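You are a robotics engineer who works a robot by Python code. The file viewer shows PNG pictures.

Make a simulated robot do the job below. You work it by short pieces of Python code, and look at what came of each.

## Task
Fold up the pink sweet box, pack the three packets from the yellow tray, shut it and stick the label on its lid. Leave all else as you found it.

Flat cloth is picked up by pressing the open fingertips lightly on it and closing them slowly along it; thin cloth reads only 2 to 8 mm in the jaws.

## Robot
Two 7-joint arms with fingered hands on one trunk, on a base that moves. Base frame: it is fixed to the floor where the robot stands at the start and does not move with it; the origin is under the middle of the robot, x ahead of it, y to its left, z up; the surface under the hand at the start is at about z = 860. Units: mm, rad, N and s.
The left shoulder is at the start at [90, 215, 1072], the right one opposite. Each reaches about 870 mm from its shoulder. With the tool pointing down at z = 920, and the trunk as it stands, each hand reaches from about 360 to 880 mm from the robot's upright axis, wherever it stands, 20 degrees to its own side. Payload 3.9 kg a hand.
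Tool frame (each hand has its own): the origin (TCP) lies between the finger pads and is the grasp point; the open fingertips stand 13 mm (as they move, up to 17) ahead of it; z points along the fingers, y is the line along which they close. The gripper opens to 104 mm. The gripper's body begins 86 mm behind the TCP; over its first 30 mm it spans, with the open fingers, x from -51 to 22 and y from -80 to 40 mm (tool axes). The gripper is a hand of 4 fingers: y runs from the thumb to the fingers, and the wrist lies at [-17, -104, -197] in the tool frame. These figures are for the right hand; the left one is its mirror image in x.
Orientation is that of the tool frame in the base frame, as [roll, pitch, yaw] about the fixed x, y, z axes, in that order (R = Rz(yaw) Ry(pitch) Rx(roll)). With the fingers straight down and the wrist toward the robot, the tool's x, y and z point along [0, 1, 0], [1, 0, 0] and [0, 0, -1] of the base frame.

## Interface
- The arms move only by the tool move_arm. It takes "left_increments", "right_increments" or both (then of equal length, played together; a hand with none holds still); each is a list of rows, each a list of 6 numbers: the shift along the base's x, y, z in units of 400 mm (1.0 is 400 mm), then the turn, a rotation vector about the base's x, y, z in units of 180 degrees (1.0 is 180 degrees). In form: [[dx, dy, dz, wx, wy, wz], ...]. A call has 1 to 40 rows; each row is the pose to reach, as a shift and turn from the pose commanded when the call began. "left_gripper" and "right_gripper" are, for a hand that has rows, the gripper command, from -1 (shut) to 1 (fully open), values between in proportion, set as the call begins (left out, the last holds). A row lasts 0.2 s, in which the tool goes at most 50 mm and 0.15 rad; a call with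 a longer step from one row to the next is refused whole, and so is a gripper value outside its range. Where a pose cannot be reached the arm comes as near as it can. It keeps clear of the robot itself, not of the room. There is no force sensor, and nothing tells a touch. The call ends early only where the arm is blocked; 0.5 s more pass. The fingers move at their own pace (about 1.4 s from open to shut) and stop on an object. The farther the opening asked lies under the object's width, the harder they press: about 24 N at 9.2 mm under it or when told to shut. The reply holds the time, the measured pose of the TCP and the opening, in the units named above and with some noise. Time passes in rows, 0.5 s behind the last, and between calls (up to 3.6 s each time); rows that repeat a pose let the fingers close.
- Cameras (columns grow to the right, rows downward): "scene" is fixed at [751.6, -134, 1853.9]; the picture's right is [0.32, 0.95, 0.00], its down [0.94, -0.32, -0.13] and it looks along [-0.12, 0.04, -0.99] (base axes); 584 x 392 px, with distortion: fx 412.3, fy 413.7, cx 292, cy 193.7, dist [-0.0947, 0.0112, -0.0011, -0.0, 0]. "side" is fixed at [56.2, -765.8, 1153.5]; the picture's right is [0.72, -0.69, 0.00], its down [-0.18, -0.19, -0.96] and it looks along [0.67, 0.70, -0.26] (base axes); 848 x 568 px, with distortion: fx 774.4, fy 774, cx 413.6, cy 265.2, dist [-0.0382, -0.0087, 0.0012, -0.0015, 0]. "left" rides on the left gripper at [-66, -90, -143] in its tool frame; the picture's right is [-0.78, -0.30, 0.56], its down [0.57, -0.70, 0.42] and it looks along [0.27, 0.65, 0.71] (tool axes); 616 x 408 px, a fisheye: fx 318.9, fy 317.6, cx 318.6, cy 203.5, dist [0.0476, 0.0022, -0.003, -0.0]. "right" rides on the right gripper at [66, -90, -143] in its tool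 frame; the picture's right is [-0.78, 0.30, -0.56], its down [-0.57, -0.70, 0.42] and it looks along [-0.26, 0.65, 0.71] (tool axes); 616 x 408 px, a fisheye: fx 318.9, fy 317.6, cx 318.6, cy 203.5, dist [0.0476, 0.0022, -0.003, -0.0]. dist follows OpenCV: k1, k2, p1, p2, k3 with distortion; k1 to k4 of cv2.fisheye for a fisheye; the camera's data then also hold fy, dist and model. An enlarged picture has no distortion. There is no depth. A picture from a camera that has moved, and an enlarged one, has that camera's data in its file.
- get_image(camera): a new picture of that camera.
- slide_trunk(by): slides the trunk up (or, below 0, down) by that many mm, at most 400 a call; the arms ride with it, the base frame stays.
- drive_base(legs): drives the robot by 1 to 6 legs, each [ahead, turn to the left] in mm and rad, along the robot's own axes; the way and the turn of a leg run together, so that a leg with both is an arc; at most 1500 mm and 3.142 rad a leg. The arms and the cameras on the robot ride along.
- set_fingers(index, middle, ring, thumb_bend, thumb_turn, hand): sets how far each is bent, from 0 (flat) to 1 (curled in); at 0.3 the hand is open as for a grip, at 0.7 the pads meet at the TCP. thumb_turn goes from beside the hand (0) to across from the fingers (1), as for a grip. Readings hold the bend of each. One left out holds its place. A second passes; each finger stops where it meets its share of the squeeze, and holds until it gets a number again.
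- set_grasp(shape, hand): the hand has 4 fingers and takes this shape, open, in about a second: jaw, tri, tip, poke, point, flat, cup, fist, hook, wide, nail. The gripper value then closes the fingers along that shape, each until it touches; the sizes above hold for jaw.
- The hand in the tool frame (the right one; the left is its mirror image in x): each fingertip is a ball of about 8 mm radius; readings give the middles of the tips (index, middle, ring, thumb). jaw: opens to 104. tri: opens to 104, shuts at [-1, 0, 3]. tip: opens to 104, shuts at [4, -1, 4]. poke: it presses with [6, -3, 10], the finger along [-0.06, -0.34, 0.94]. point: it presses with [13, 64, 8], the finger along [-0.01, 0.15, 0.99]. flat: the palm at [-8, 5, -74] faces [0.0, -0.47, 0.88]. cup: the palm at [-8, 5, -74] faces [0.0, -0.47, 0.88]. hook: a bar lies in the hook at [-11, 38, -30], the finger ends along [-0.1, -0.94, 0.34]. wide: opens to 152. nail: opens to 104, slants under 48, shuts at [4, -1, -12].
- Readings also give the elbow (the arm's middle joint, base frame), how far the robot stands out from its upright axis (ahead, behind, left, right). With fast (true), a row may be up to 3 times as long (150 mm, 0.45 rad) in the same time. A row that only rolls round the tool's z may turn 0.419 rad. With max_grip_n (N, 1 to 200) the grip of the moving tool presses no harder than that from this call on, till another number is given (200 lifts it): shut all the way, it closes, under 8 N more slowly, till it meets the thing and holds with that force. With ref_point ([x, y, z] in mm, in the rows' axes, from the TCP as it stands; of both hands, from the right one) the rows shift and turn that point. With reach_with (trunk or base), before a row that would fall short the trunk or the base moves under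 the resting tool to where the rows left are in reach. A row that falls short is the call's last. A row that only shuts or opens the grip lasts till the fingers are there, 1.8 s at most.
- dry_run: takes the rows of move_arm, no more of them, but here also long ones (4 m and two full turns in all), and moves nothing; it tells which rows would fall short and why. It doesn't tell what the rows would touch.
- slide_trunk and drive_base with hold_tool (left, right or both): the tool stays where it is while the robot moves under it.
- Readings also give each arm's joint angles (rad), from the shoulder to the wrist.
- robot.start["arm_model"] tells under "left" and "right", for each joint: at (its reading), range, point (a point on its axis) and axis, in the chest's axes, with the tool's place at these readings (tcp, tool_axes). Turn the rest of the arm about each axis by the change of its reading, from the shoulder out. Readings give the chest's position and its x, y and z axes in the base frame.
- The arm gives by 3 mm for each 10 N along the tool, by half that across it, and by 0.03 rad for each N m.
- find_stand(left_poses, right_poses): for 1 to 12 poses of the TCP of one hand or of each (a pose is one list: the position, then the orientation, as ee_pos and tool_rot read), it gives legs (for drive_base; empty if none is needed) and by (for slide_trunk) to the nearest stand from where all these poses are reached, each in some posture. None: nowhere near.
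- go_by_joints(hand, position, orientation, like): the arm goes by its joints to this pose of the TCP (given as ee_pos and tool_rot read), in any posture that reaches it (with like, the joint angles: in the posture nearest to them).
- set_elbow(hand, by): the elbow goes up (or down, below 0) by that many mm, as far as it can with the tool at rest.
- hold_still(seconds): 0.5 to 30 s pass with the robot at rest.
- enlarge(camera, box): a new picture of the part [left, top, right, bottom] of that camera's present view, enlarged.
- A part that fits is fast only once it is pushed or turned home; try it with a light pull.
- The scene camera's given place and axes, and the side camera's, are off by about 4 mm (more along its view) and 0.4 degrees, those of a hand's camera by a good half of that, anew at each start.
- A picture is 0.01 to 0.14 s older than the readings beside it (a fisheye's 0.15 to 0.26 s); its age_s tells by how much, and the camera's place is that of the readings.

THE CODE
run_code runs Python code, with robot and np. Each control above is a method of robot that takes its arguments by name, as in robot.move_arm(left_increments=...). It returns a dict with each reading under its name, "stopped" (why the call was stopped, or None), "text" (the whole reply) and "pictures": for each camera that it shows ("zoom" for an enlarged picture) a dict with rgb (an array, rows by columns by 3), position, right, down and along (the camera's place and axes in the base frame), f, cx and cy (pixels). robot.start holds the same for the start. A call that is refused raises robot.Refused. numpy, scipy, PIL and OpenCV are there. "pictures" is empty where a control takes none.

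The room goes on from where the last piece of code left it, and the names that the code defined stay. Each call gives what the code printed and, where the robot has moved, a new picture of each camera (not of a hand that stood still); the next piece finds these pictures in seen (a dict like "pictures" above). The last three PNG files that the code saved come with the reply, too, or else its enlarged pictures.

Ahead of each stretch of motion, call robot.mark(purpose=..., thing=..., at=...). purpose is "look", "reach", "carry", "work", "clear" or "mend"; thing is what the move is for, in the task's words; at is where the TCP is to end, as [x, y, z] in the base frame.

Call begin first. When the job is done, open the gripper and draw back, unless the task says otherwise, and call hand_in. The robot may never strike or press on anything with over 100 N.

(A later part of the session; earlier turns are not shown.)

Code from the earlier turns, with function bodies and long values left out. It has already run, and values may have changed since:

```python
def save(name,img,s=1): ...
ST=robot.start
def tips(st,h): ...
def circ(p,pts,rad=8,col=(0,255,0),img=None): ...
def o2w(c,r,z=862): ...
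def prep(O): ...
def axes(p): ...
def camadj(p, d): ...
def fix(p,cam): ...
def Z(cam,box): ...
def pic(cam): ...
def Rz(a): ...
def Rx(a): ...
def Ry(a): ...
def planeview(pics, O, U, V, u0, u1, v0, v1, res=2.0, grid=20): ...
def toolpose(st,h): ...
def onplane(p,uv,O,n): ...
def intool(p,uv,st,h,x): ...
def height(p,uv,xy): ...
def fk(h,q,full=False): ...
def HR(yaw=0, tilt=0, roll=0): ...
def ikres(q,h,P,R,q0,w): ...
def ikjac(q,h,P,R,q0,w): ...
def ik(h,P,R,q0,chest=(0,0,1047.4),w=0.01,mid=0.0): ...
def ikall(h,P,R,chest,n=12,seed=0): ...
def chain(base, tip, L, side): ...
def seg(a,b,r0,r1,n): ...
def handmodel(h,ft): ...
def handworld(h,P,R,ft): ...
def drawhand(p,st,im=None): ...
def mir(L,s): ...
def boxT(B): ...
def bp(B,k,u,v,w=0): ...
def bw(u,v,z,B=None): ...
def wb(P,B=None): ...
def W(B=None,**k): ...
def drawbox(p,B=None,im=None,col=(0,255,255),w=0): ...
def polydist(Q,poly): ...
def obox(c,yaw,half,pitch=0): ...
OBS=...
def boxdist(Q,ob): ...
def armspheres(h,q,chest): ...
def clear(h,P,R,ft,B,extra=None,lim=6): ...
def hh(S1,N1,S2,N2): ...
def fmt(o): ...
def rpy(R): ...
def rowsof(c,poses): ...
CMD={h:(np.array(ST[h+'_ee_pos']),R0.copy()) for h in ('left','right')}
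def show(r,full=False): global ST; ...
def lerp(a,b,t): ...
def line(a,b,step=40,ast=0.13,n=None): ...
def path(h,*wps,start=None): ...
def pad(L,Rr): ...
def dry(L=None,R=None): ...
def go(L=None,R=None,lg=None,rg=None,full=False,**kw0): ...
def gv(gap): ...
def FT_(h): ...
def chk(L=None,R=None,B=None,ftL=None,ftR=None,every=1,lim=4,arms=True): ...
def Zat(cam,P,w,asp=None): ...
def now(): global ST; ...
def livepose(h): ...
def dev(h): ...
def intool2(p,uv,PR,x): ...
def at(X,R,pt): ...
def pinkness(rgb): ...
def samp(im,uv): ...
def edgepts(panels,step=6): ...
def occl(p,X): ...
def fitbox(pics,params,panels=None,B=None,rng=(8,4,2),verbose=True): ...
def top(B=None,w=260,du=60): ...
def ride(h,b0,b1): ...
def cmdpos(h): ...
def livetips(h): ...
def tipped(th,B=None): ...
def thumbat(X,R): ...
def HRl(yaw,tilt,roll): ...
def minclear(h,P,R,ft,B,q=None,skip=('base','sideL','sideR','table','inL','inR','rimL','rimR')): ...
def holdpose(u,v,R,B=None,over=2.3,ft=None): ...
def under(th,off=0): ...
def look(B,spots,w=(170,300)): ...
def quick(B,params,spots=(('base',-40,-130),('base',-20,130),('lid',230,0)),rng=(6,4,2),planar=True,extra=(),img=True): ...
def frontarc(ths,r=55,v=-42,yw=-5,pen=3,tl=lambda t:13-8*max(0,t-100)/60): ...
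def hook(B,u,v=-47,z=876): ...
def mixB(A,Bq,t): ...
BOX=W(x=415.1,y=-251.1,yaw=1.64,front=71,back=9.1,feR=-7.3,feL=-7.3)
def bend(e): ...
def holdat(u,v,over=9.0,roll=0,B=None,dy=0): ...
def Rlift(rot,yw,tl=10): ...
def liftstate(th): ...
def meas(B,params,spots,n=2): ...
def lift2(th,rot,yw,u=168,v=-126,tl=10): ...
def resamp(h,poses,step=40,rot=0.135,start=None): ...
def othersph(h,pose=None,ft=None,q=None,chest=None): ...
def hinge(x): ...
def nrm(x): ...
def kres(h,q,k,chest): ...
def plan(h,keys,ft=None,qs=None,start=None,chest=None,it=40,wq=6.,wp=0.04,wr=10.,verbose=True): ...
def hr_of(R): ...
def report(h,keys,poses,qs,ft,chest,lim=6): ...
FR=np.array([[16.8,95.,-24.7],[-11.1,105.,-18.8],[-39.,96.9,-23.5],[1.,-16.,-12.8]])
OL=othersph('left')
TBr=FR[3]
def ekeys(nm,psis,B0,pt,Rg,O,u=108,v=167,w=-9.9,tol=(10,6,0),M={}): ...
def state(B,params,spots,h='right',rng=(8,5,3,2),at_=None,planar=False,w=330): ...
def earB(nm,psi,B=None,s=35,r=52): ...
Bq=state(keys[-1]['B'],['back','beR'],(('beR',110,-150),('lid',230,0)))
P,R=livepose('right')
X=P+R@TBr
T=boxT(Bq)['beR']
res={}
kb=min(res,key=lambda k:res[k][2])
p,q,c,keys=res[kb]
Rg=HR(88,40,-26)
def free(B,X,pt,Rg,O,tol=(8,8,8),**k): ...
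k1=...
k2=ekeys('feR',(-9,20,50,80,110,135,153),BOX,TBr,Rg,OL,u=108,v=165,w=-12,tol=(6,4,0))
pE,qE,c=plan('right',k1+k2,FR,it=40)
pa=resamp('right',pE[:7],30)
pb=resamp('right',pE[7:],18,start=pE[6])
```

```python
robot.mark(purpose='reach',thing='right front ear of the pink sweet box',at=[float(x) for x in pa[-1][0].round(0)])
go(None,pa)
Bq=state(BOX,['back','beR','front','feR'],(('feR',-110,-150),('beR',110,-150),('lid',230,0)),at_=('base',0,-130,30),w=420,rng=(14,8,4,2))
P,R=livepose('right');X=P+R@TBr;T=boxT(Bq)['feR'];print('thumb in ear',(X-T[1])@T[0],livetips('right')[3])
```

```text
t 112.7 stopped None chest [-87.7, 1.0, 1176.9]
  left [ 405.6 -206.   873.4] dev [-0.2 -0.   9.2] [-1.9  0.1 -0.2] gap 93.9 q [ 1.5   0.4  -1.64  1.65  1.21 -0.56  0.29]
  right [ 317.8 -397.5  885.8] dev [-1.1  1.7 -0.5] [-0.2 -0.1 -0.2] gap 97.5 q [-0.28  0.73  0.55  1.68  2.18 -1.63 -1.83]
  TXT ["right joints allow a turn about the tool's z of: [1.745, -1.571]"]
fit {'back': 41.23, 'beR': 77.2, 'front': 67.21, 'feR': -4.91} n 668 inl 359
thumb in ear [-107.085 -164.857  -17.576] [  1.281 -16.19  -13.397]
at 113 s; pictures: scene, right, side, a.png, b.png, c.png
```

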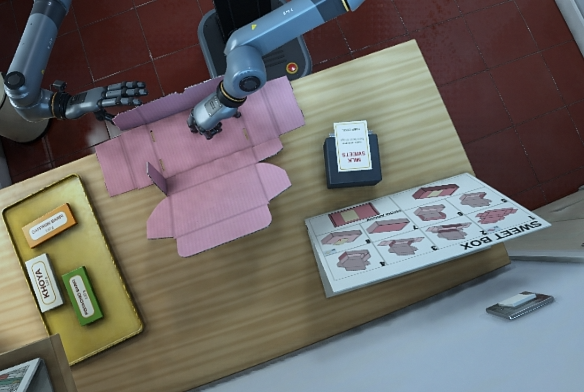

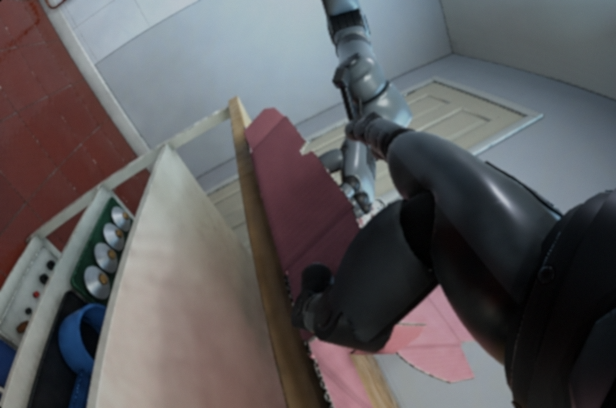

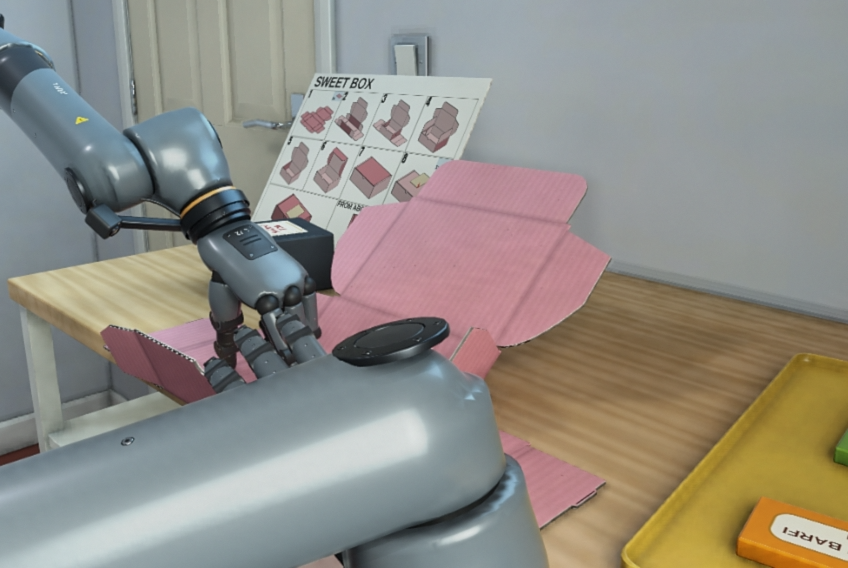

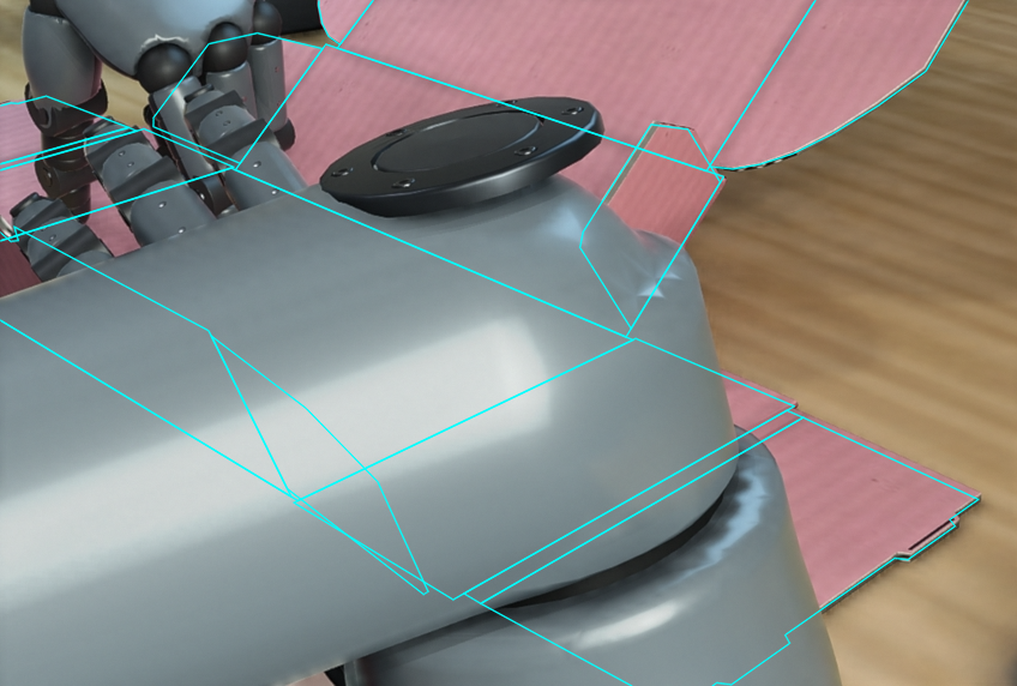

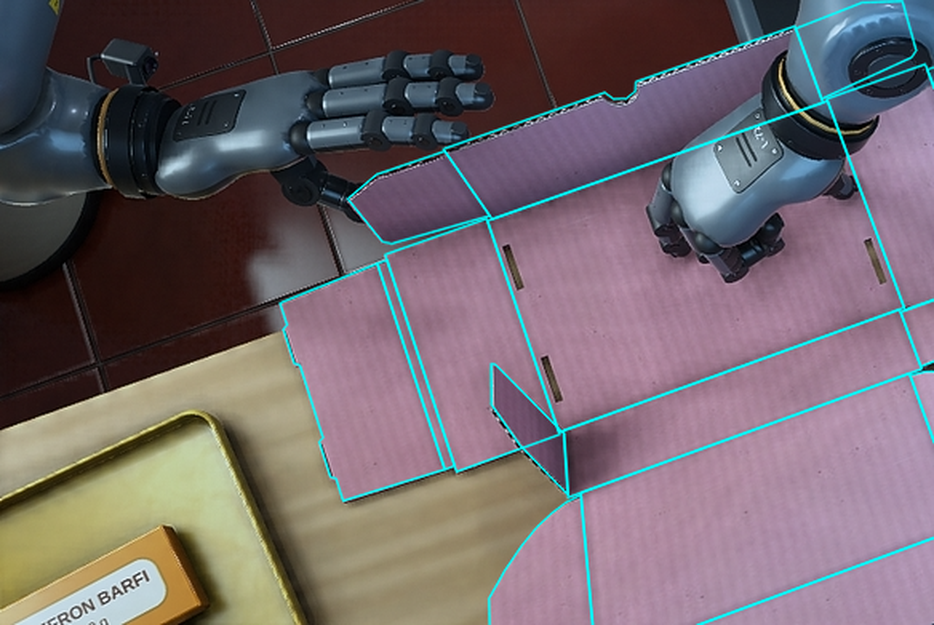

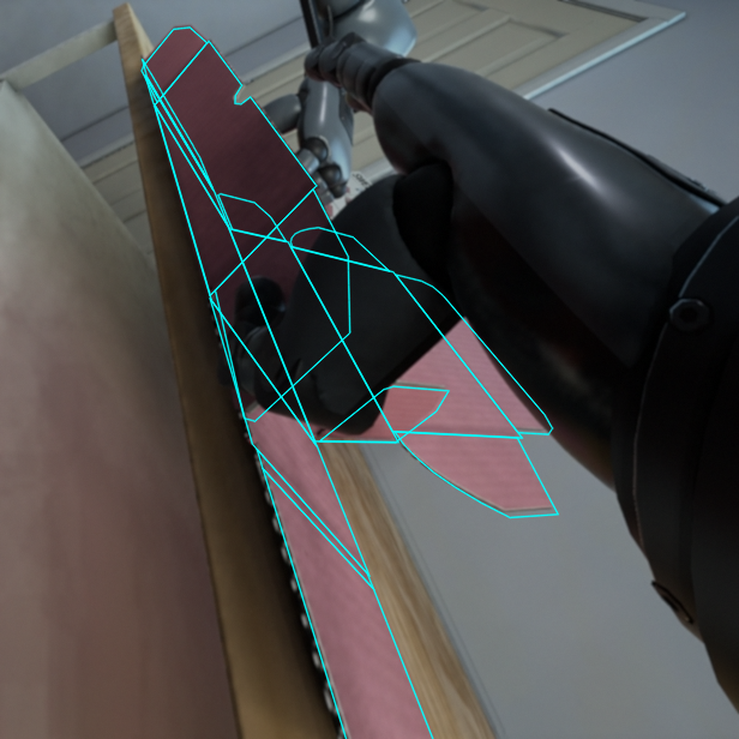

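```python
BOX.update(back=41.2,beR=77.2,front=67.2,feR=-5)
robot.mark(purpose='work',thing='right front ear of the pink sweet box',at=[float(x) for x in pb[-1][0].round(0)])
go(None,pb)
Bq=state(W(feR=153,front=65),['front','feR'],(('feR',-110,-150),('front',-130,0)),at_=('feR',-110,-150),rng=(10,6,3,2))
P,R=livepose('right');X=P+R@TBr;T=boxT(Bq)['feR'];print('thumb in ear',(X-T[1])@T[0],livetips('right')[3])
```

```text
t 114.9 stopped None chest [-87.8, 0.7, 1177.2]
  left [ 405.6 -206.1  873.4] dev [-0.2 -0.1  9.2] [-1.9 -0.1 -0.2] gap 93.9 q [ 1.5   0.4  -1.64  1.65  1.21 -0.56  0.29]
  right [ 365.2 -304.8  908.6] dev [ 1.9  1.4 -0.3] [-0.5 -0.2 -0.1] gap 97.7 q [-0.18  0.69  0.39  1.83  2.14 -1.47 -1.72]
  TXT ["right joints allow a turn about the tool's z of: [1.396, -1.745]"]
fit {'front': 70.68, 'feR': 150.08} n 230 inl 116
thumb in ear [-111.605 -163.848   -7.032] [  0.037 -15.857 -12.771]
at 115 s; pictures: scene, right, side, a.png, b.png, c.png
```

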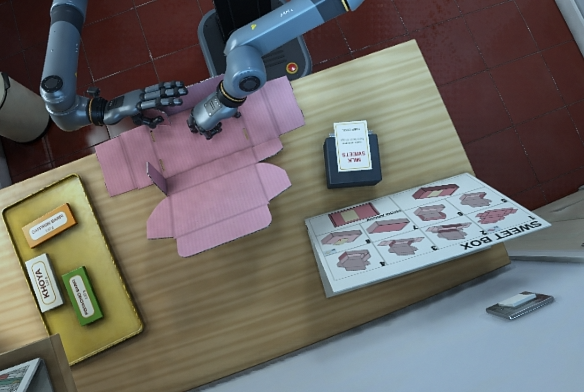

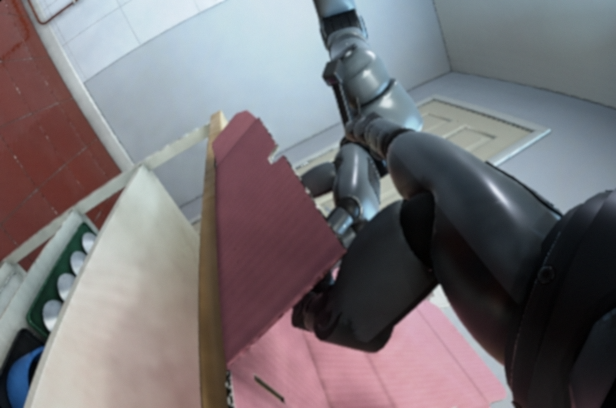

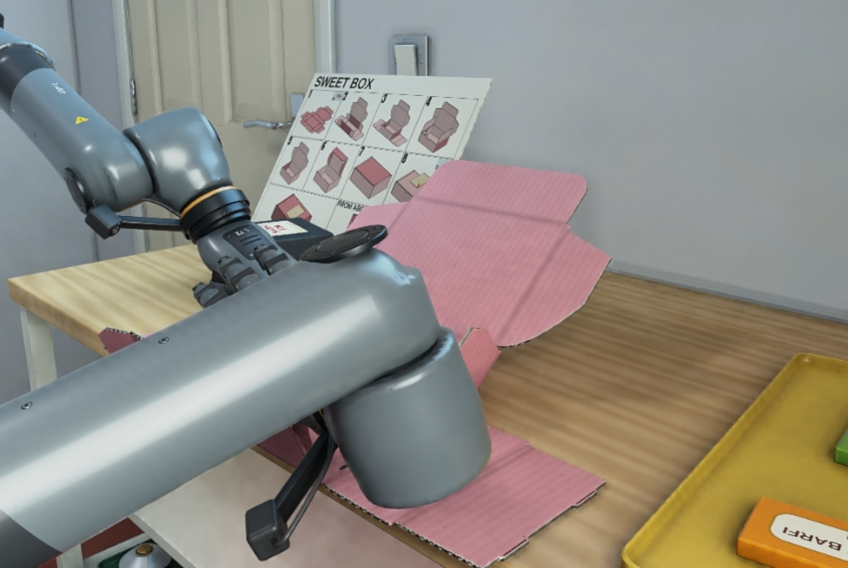

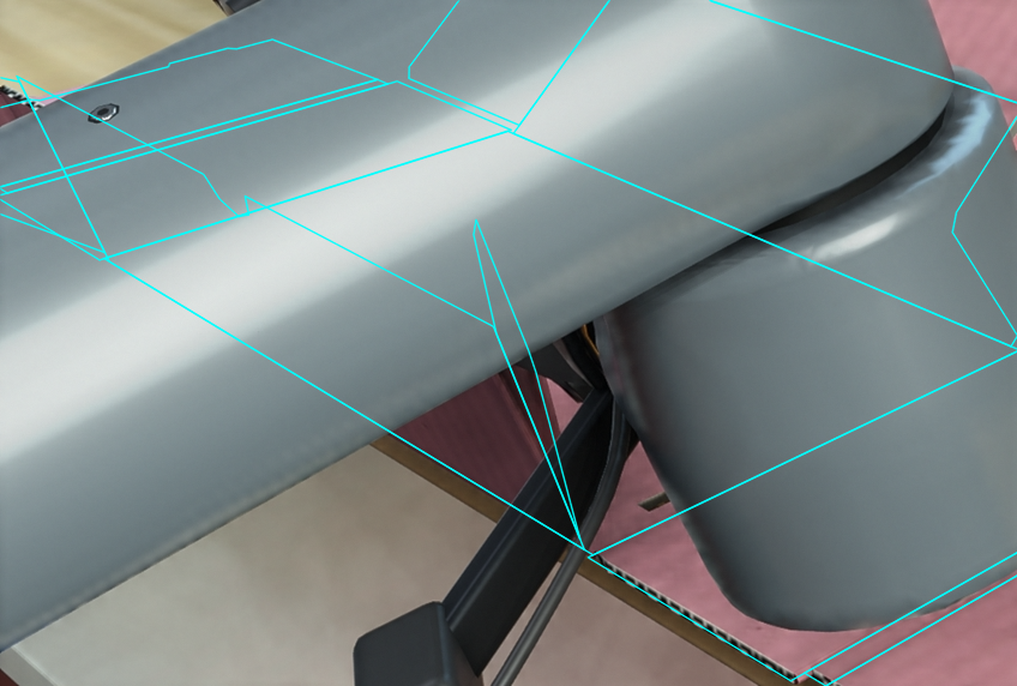

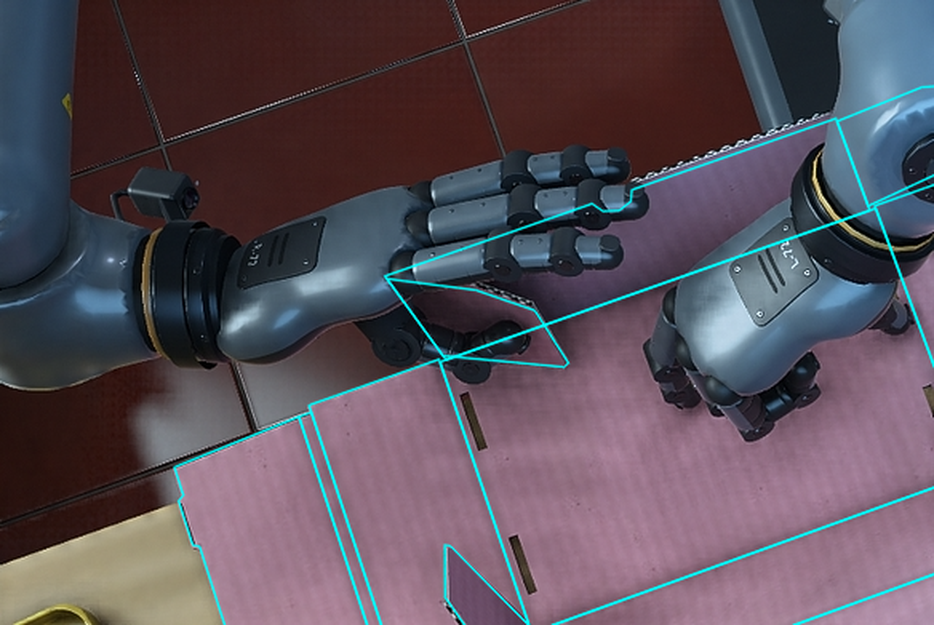

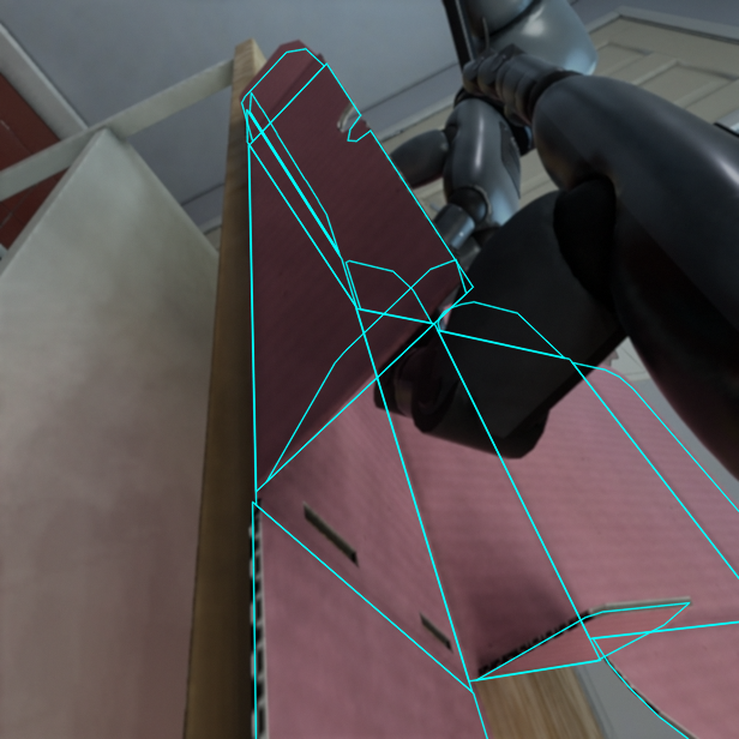

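```python
BOX.update(front=66,feR=77)
def sideB(sd,sg,ph,B=None):
    B=B or BOX;e=lambda nm:max(B[nm],90+(sg-90)*1.1+(3 if sg>60 else 0))
    return W(B,**{'side'+sd:sg,'rim'+sd:ph/2,'in'+sd:ph/2,'fe'+sd:e('fe'+sd),'be'+sd:e('be'+sd)})
def skeys(sd,seq,pt,Rg,O,w=-10.5,B0=None,M={}):
    sv=1 if sd=='L' else -1;ks=[]
    for sg,ph,r,u in seq:
        B=sideB(sd,sg,ph,B0);n=(u,sv*(191.5+r),w)
        ks.append(dict(B=B,touch=[('in'+sd,pt,n,(1.5 if u<-58 else 6,1,0))],M={'in'+sd:-1,'rim'+sd:3,'side'+sd:4,'table':3 if u<-58 else 6,**M},O=O,guess=at(bp(B,'in'+sd,*n),Rg,pt),n=f'{sg},{ph}'))
    return ks
SEQ=[(0,0,54,-64),(7,5,53,-62),(17,15,51,-52),(30,32,48,-42),(43,52,45,-36),(56,70,42,-34),(70,82,39,-34),(84,82,37,-34),(98,70,36,-34)]
res={}
for yw,tl,ro in ((80,35,-20),(65,35,0),(90,45,-30)):
    Rg=HR(yw,tl,ro);keys=skeys('R',SEQ,TBr,Rg,OL)
    p,q,c=plan('right',keys,FR,start=False,it=40,verbose=False);res[yw,tl,ro]=(p,q,c,keys);print(yw,tl,ro,round(c,1),hr_of(p[0][1]),hr_of(p[-1][1]))
kb=min(res,key=lambda k:res[k][2]);p,q,c,keys=res[kb];print(kb);report('right',keys,p,q,FR,ST['chest position'])
# table edge check near the corner
im=Zat('scene',bw(-60,-245,860),70)
save('a.png',drawbox(im,BOX),2)
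print(OBS['table'][0],wb(OBS['table'][0]+OBS['table'][1]@np.array([-325,-250,15]),BOX))
```

```text
80 35 -20 21.6 [ 79.  35. -20.] [ 85.  25. -22.]
65 35 0 22.0 [65. 35.  0.] [68. 30. -2.]
90 45 -30 17.6 [100.  20. -35.] [115.  17. -35.]
(90, 45, -30)
0 0,0 [ 361. -480.  847.] [100.  20. -35.]  inR[ -64. -247.  -11.] | thumb/inR:-1 thumbtip/inR:1 thumb/table:3 thumbtip/table:5  q [-0.   0.9  0.4  1.3  2.  -1.7 -2.1]
1 7,5 [ 362. -479.  868.] [101.  20. -35.]  inR[ -62. -246.  -10.] | thumbtip/inR:1 thumb/inR:1  q [-0.   0.9  0.4  1.4  2.  -1.8 -2.1]
2 17,15 [ 371. -469.  898.] [103.  18. -35.]  inR[ -52. -242.  -10.] | thumbtip/inR:1 thumb/inR:3  q [-0.   0.9  0.4  1.4  2.  -1.8 -2. ]
3 30,32 [ 380. -444.  932.] [105.  17. -35.]  inR[ -42. -238.  -10.] | thumbtip/inR:1 thumb/inR:6  q [-0.   1.   0.4  1.5  2.  -1.7 -1.9]
4 43,52 [ 384. -408.  954.] [108.  17. -35.]  inR[ -36. -235.  -10.] | thumbtip/inR:1  q [-0.   1.   0.4  1.6  2.1 -1.7 -1.9]
5 56,70 [ 385. -371.  959.] [111.  17. -35.]  inR[ -34. -232.  -10.] | thumbtip/inR:1 thumb/inR:6  q [ 0.   0.9  0.4  1.7  2.1 -1.7 -1.8]
6 70,82 [ 384. -341.  955.] [112.  17. -35.]  inR[ -34. -230.  -11.] | thumbtip/inR:1 thumb/inR:4  q [-0.   0.9  0.4  1.8  2.1 -1.6 -1.8]
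7 84,82 [ 383. -319.  949.] [114.  17. -35.]  inR[ -34. -228.  -11.] | thumbtip/inR:1 thumb/inR:2  q [-0.   0.9  0.3  1.9  2.1 -1.6 -1.8]
8 98,70 [ 382. -301.  947.] [115.  17. -35.]  inR[ -34. -228.  -11.] | thumbtip/inR:1 thumb/inR:2 HH30 q [ 0.   0.9  0.3  1.9  2.  -1.6 -1.8]
[ 688.  -242.2  845. ] [ -50.928 -247.423  860.   ]
at 115 s; pictures: a.png
```

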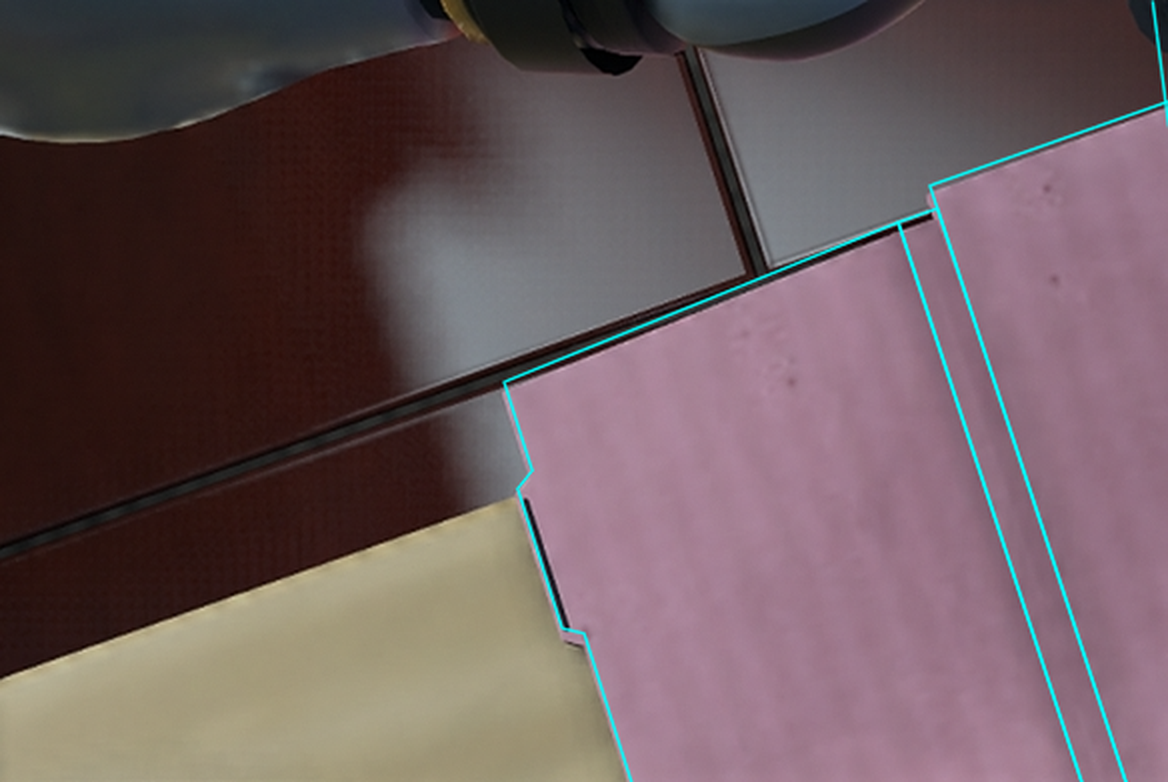

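```python
Rg=HR(95,27,-33)
k1=ekeys('feR',(130,100),W(feR=0),TBr,CMD['right'][1],OL,u=108,v=164,w=-12.5,tol=(5,5,1))
k1+=[free(BOX,bw(-45,-165,905),TBr,Rg,OL,(15,15,12)),free(BOX,bw(-72,-220,888),TBr,Rg,OL,(15,15,10)),free(BOX,bw(-85,-256,864),TBr,Rg,OL,(6,8,4),m=6),free(BOX,bw(-80,-256,846),TBr,Rg,OL,(3,4,1),m=3),
     free(BOX,bw(-64,-247,845.5),TBr,Rg,OL,(0.5,1,0.5),m=2,M={'table':3.5})]
k2=skeys('R',SEQ[1:],TBr,Rg,OL)
for k in k1+k2: k['R']=Rg;k['wR']=2.
pE,qE,c=plan('right',k1+k2,FR,it=40)
pa=resamp('right',pE[:4],32)+resamp('right',pE[4:7],16,start=pE[3]);pb=resamp('right',pE[7:],20,start=pE[6]);print(len(pa),len(pb));dry(None,pa+pb)
```

```text
cost 46.0
0 feR130 [ 374. -324.  914.] [ 99.  38. -34.]  feR[-108. -163.  -13.] | thumbtip/feR:3  q [-0.1  0.7  0.4  1.8  2.2 -1.5 -1.7]
1 feR100 [ 381. -350.  914.] [ 99.  36. -34.]  feR[-107. -163.  -14.] | thumbtip/feR:4  q [-0.1  0.8  0.4  1.7  2.1 -1.6 -1.8]
2  [ 377. -397.  904.] [ 95.  30. -33.]  None[ 371. -417.  905.] |   q [-0.1  0.8  0.5  1.6  2.1 -1.6 -1.8]
3  [ 355. -452.  886.] [ 95.  28. -33.]  None[ 348. -471.  887.] |   q [-0.1  0.9  0.5  1.5  2.1 -1.7 -1.9]
4  [ 342. -487.  863.] [ 95.  27. -33.]  None[ 336. -507.  864.] | thumbtip/inR:6  q [-0.1  0.9  0.5  1.3  2.1 -1.7 -2. ]
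5  [ 347. -489.  845.] [ 95.  27. -33.]  None[ 341. -508.  847.] |   q [-0.1  0.9  0.5  1.3  2.  -1.8 -2.1]
6  [ 362. -481.  844.] [ 95.  27. -33.]  None[ 356. -500.  846.] | thumbtip/table:5 thumb/inR:5 thumb/table:6 thumbtip/inR:6  q [-0.   0.9  0.4  1.3  2.  -1.7 -2.1]
7 7,5 [ 365. -478.  870.] [ 95.  27. -33.]  inR[ -61. -244.  -10.] | thumbtip/inR:1 thumb/inR:2 thumb/table:6  q [-0.   0.9  0.5  1.3  2.1 -1.7 -2. ]
8 17,15 [ 374. -469.  900.] [ 95.  27. -33.]  inR[ -52. -242.  -10.] | thumbtip/inR:1 thumb/inR:4  q [-0.   0.9  0.5  1.4  2.1 -1.7 -1.9]
9 30,32 [ 383. -445.  935.] [ 95.  27. -33.]  inR[ -42. -238.  -10.] | thumbtip/inR:1  q [-0.   0.9  0.5  1.5  2.1 -1.7 -1.8]
10 43,52 [ 388. -408.  957.] [ 95.  27. -33.]  inR[ -36. -235.  -10.] | thumbtip/inR:1  q [-0.1  0.9  0.5  1.7  2.1 -1.6 -1.7]
11 56,70 [ 389. -372.  962.] [ 95.  27. -33.]  inR[ -34. -233.  -10.] | thumbtip/inR:1 thumb/inR:5  q [-0.1  0.9  0.5  1.8  2.1 -1.5 -1.6]
12 70,82 [ 389. -341.  957.] [ 95.  26. -33.]  inR[ -34. -230.  -11.] | thumbtip/inR:1 thumb/inR:3  q [-0.1  0.9  0.4  1.9  2.  -1.4 -1.6]
13 84,82 [ 388. -318.  952.] [ 96.  24. -33.]  inR[ -34. -230.  -11.] | thumbtip/inR:1 thumb/inR:1  q [-0.1  0.8  0.4  2.   2.  -1.4 -1.6]
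14 98,70 [ 383. -301.  949.] [ 97.  22. -33.]  inR[ -38. -229.  -11.] | thumbtip/inR:1 thumb/inR:2 HH18 q [-0.2  0.9  0.4  2.   2.  -1.4 -1.6]
10 13
DRY ['every row is in reach']
at 115 s; pictures: scene, side
```

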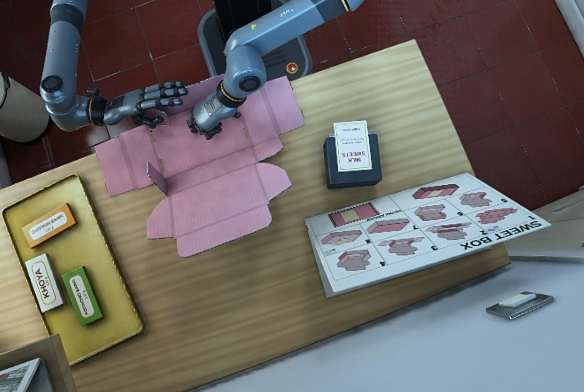

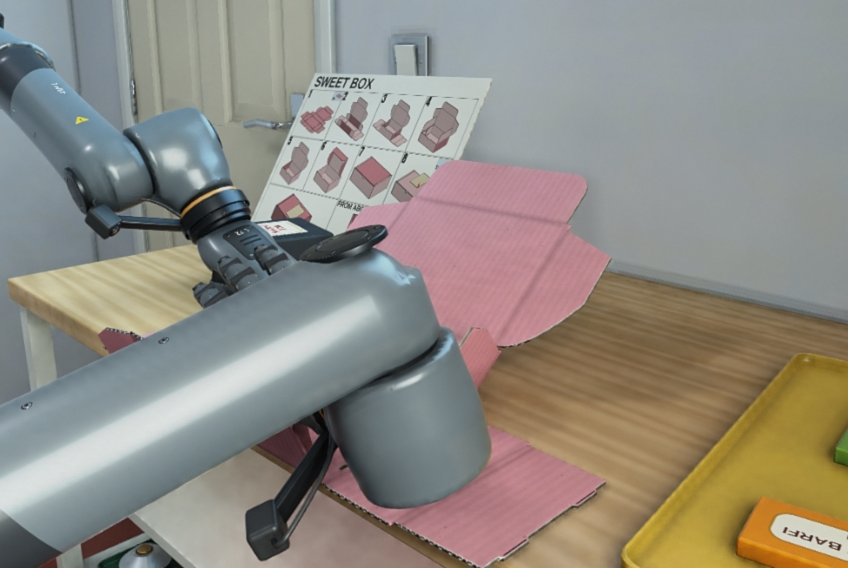

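```python
robot.mark(purpose='reach',thing='right side panel of the pink sweet box',at=[float(x) for x in pa[-1][0].round(0)])
go(None,pa)
Bq=state(BOX,['back','beR','front','feR'],(('feR',-110,-150),('beR',110,-150),('front',-130,0)),at_=('base',-60,-240,0),w=420,rng=(12,6,4,2))
P,R=livepose('right');X=P+R@TBr;print('thumb',wb(X,Bq),livetips('right')[3])
```

```text
t 117.3 stopped None chest [-87.1, 1.9, 1176.7]
  left [ 405.6 -206.   873.3] dev [-0.2 -0.   9.1] [-1.9  0.1 -0.2] gap 94.0 q [ 1.5   0.4  -1.63  1.65  1.21 -0.56  0.29]
  right [ 362.2 -480.2  844.1] dev [ 0.4  0.3 -0.2] [-0.   0.   0.2] gap 97.7 q [-0.02  0.87  0.44  1.26  2.03 -1.73 -2.06]
  TXT ["right joints allow a turn about the tool's z of: [1.745, -1.222]"]
fit {'back': 40.54, 'beR': 76.75, 'front': 65.09, 'feR': 74.63} n 682 inl 310
thumb [ -64.948 -246.249  845.749] [  0.112 -15.607 -13.315]
at 117 s; pictures: scene, right, side, a.png, b.png, c.png
```

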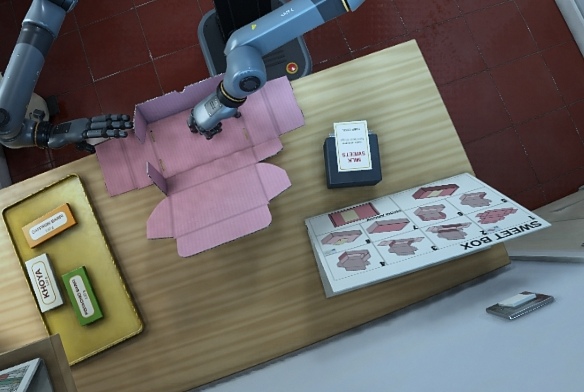

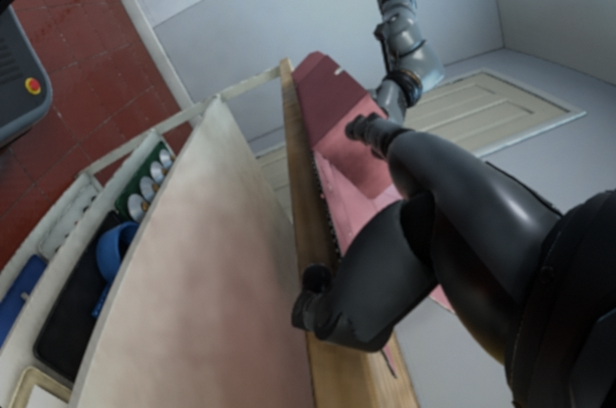

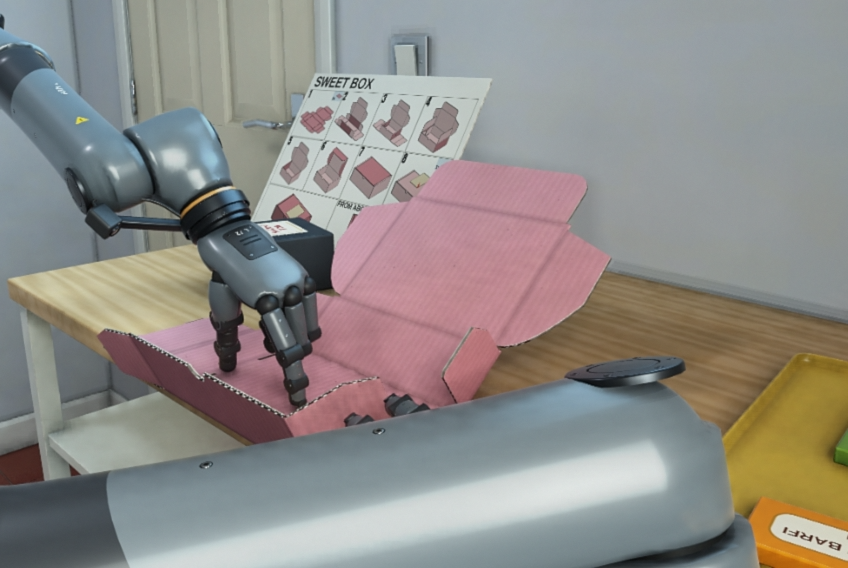

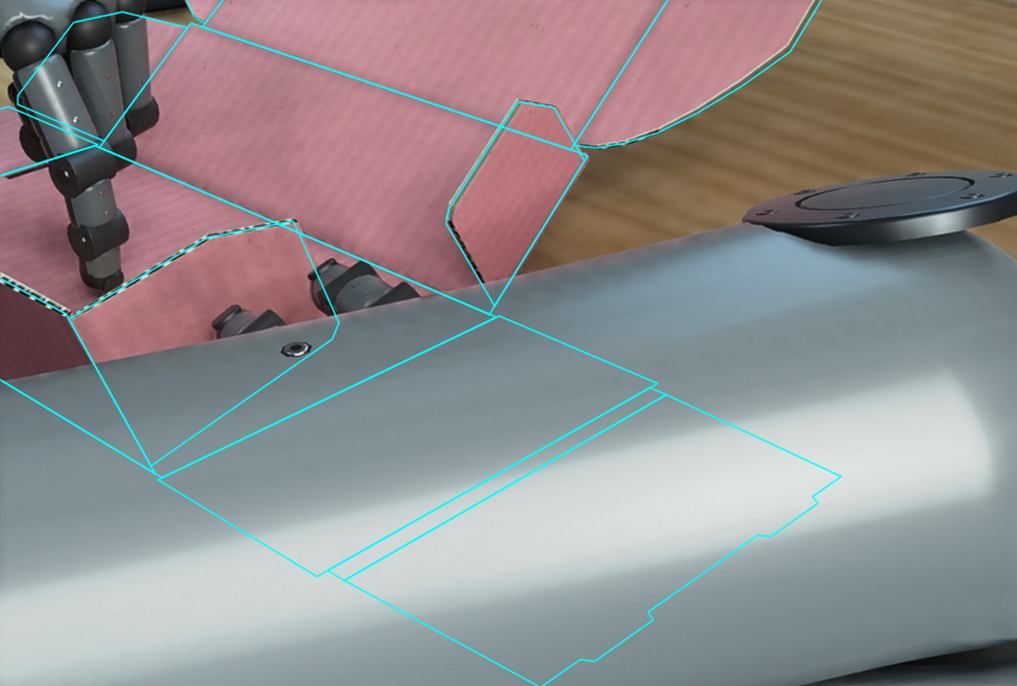

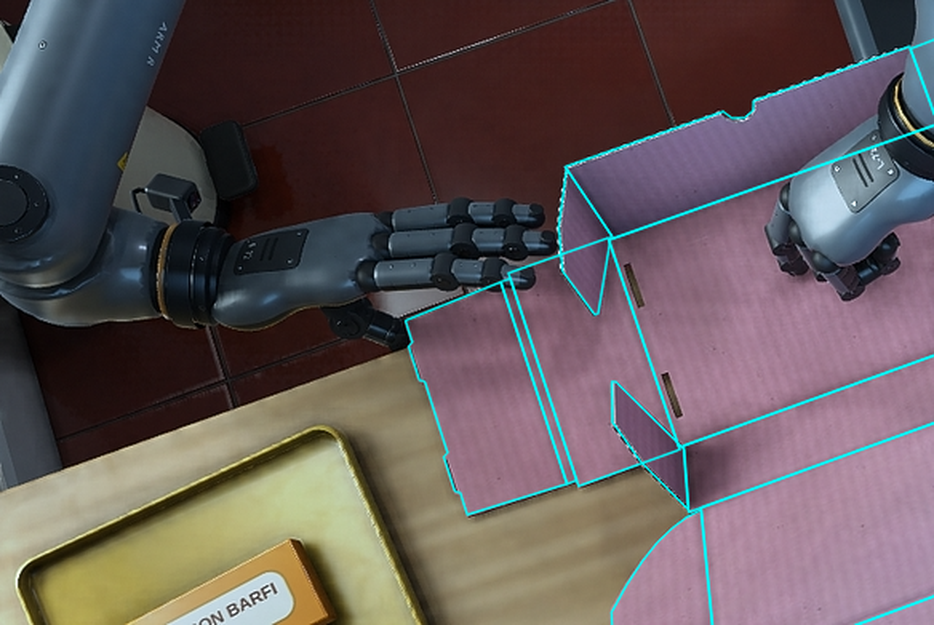

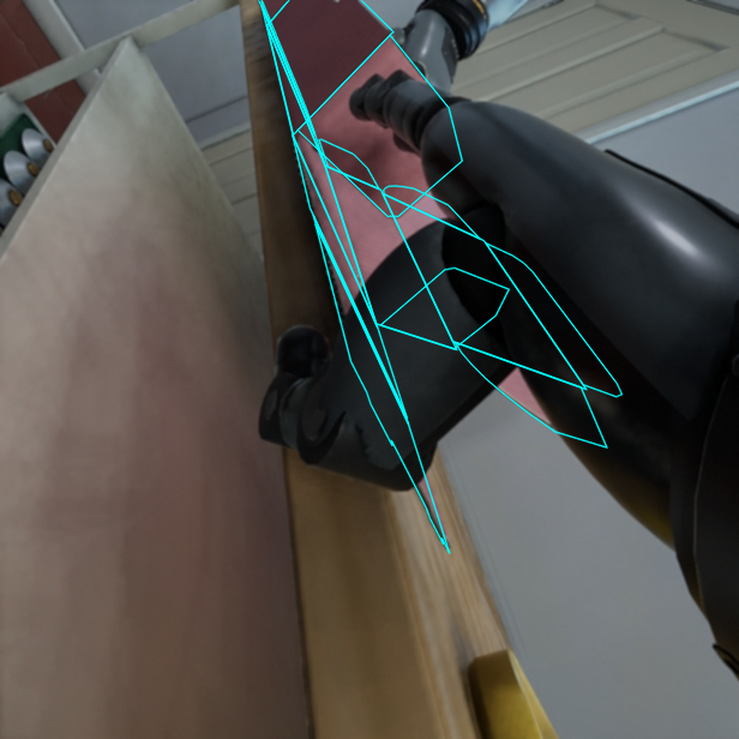

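```python
BOX.update(back=40.5,beR=76.8,front=65.1,feR=74.6)
robot.mark(purpose='work',thing='right side wall of the pink sweet box',at=[float(x) for x in pb[-1][0].round(0)])
go(None,resamp('right',pE[7:11],18))
Bq=state(W(sideR=43,rimR=26,inR=26),['sideR','rimR','inR'],(('inR',0,-220),('sideR',40,-170)),at_=('sideR',0,-185),w=420,rng=(14,8,4,2))
P,R=livepose('right');X=P+R@TBr;T=boxT(Bq)['inR'];print('thumb in panel',(X-T[1])@T[0],livetips('right')[3])
```

```text
t 119.5 stopped None chest [-87.4, 1.7, 1177.2]
  left [ 405.6 -206.2  873.4] dev [-0.2 -0.2  9.2] [-1.9 -0.1 -0.2] gap 94.0 q [ 1.5   0.4  -1.64  1.65  1.21 -0.56  0.29]
  right [ 388.7 -407.6  956.5] dev [ 0.4  0.7 -0.6] [-0.   0.1 -0.1] gap 97.8 q [-0.08  0.9   0.5   1.69  2.1  -1.57 -1.7 ]
  TXT ["right joints allow a turn about the tool's z of: [1.396, -1.745]"]
fit {'sideR': 38.85, 'rimR': 67.35, 'inR': -15.59} n 534 inl 171
thumb in panel [ -36.533 -239.706   -8.15 ] [  1.154 -16.214 -12.989]
at 120 s; pictures: scene, right, side, a.png, b.png, c.png
```

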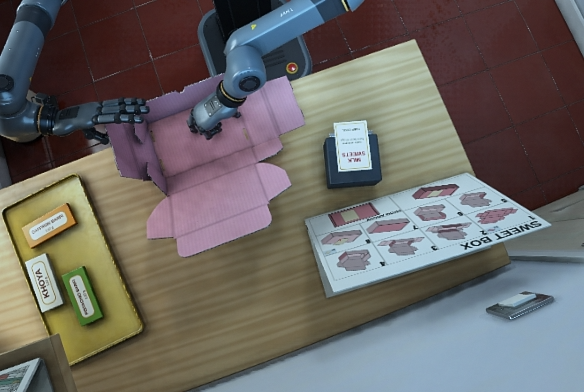

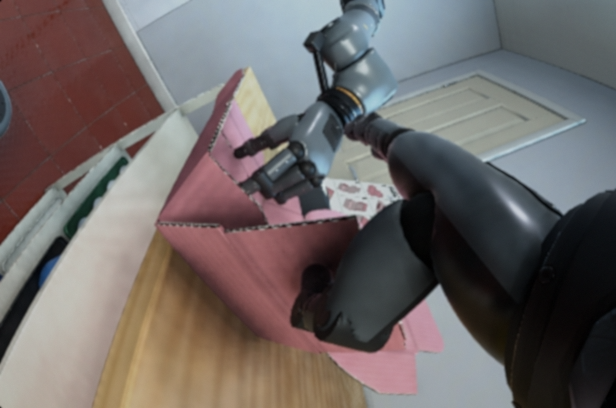

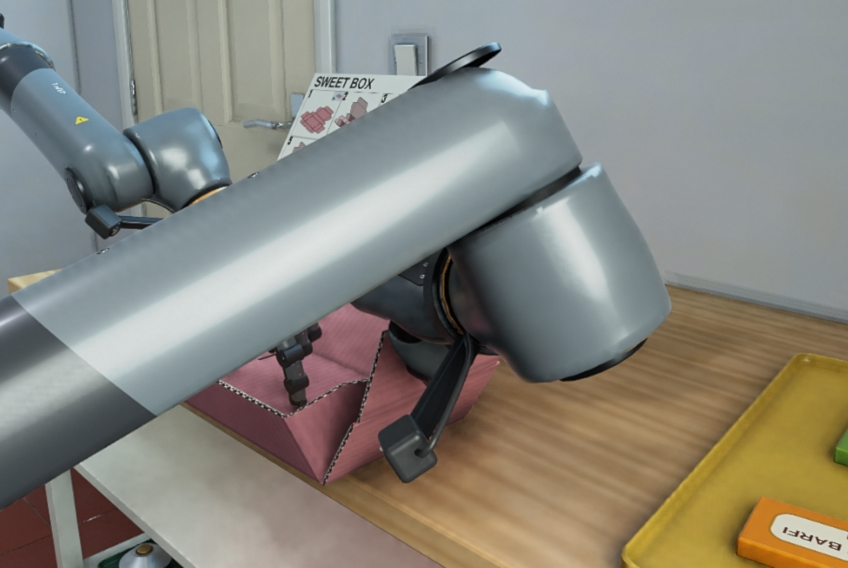

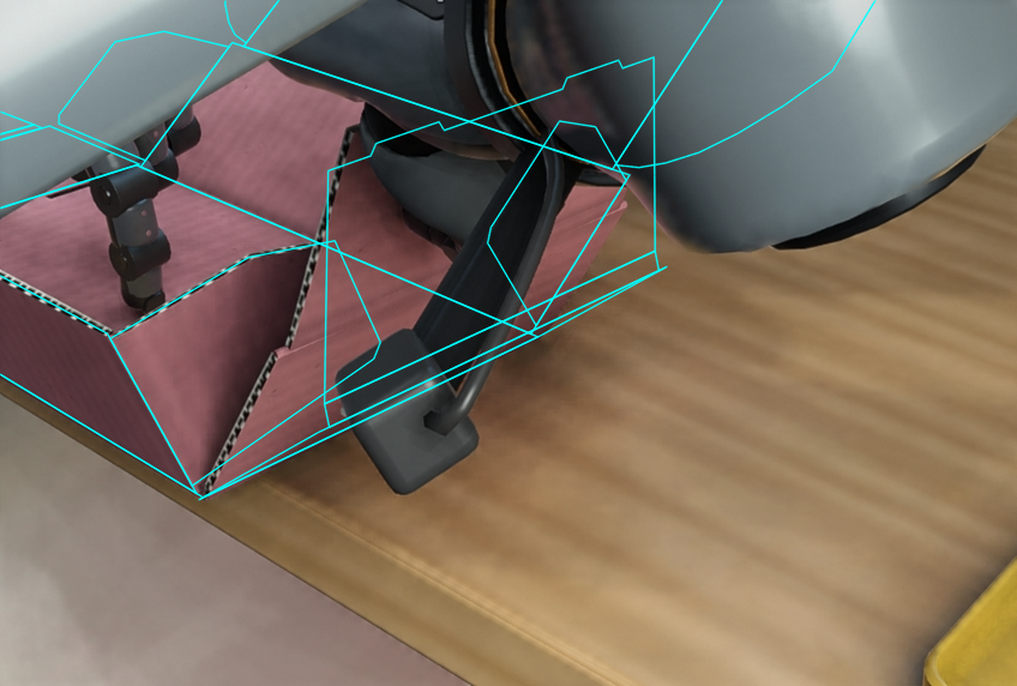

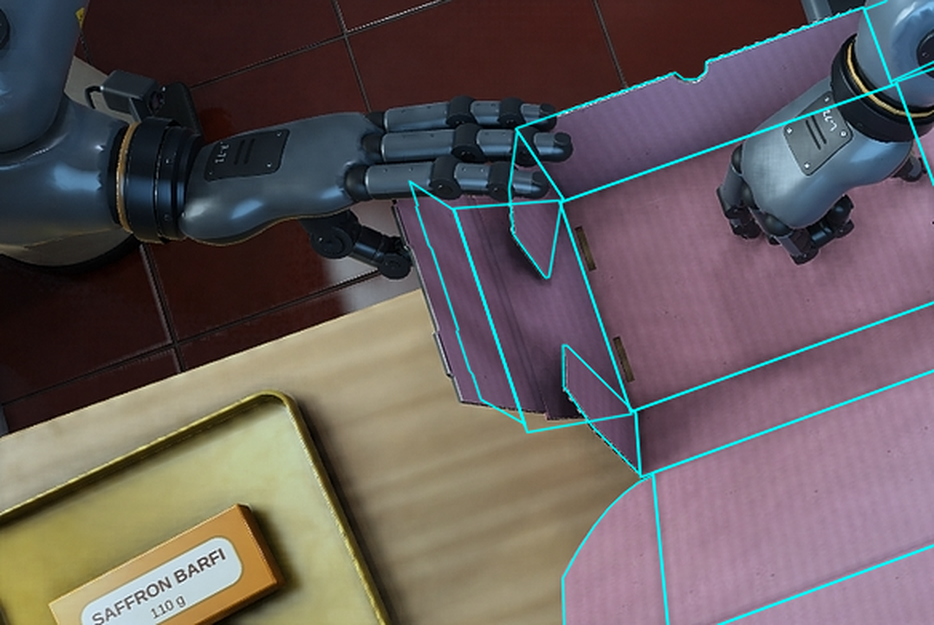

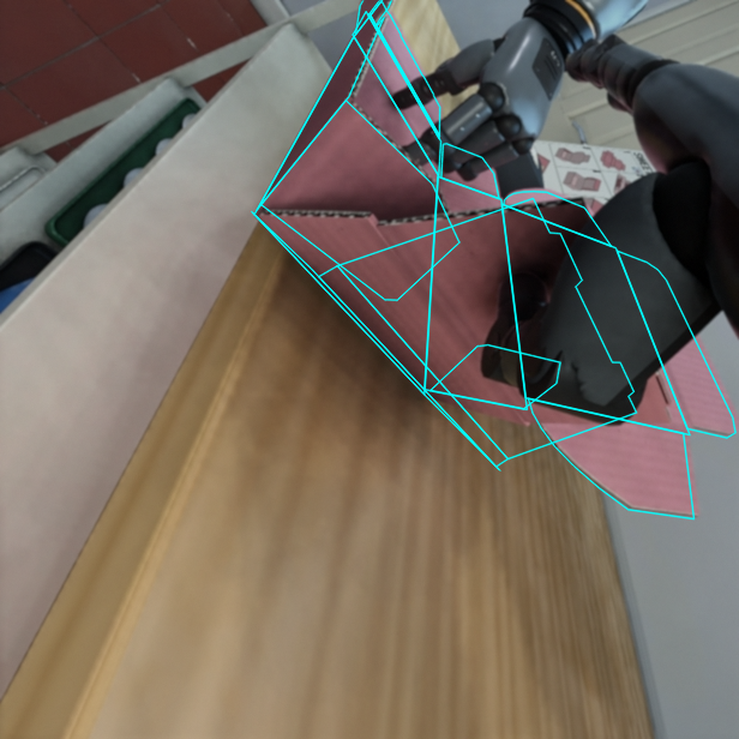

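```python
def fitside(B,sd,ps,extra=(),rng=(8,4,2)):
    for r in (rng,(3,2)):
        B=fitbox(ps,['side'+sd,'in'+sd,*extra],B=B,rng=r,verbose=False);m=(B['in'+sd]+B['rim'+sd])/2;B=W(B,**{'in'+sd:m,'rim'+sd:m})
    return B
def draw3(B,c,h='right',w=420):
    save('a.png',drawbox(Zat('side',c,w),B),1.2);save('b.png',drawbox(Zat('scene',c,w*0.55),B),1.6)
    if h: save('c.png',drawbox(Zat(h,c,360),B),1.2)
def pb_(B): print({k:round(float(v),1) for k,v in B.items() if abs(v)>1e-6})
B=W(sideR=57,rimR=7,inR=7)
ps=look(B,(('inR',0,-220),('sideR',40,-170)))+[pic('right')]
Bq=fitside(B,'R',ps);pb_(Bq);draw3(Bq,bp(Bq,'sideR',0,-185))
P,R=livepose('right');X=P+R@TBr;T=boxT(Bq)['inR'];print('thumb in panel',(X-T[1])@T[0])
```

```text
{'x': 414.2, 'y': -251.4, 'yaw': 1.4, 'z': 861.5, 'front': 65.1, 'back': 40.5, 'lid': -1.5, 'feL': -7.3, 'feR': 74.6, 'beR': 76.8, 'sideR': 59.4, 'rimR': 6.2, 'inR': 6.2}
thumb in panel [ -36.533 -229.228  -10.389]
at 120 s; pictures: a.png, b.png, c.png
```

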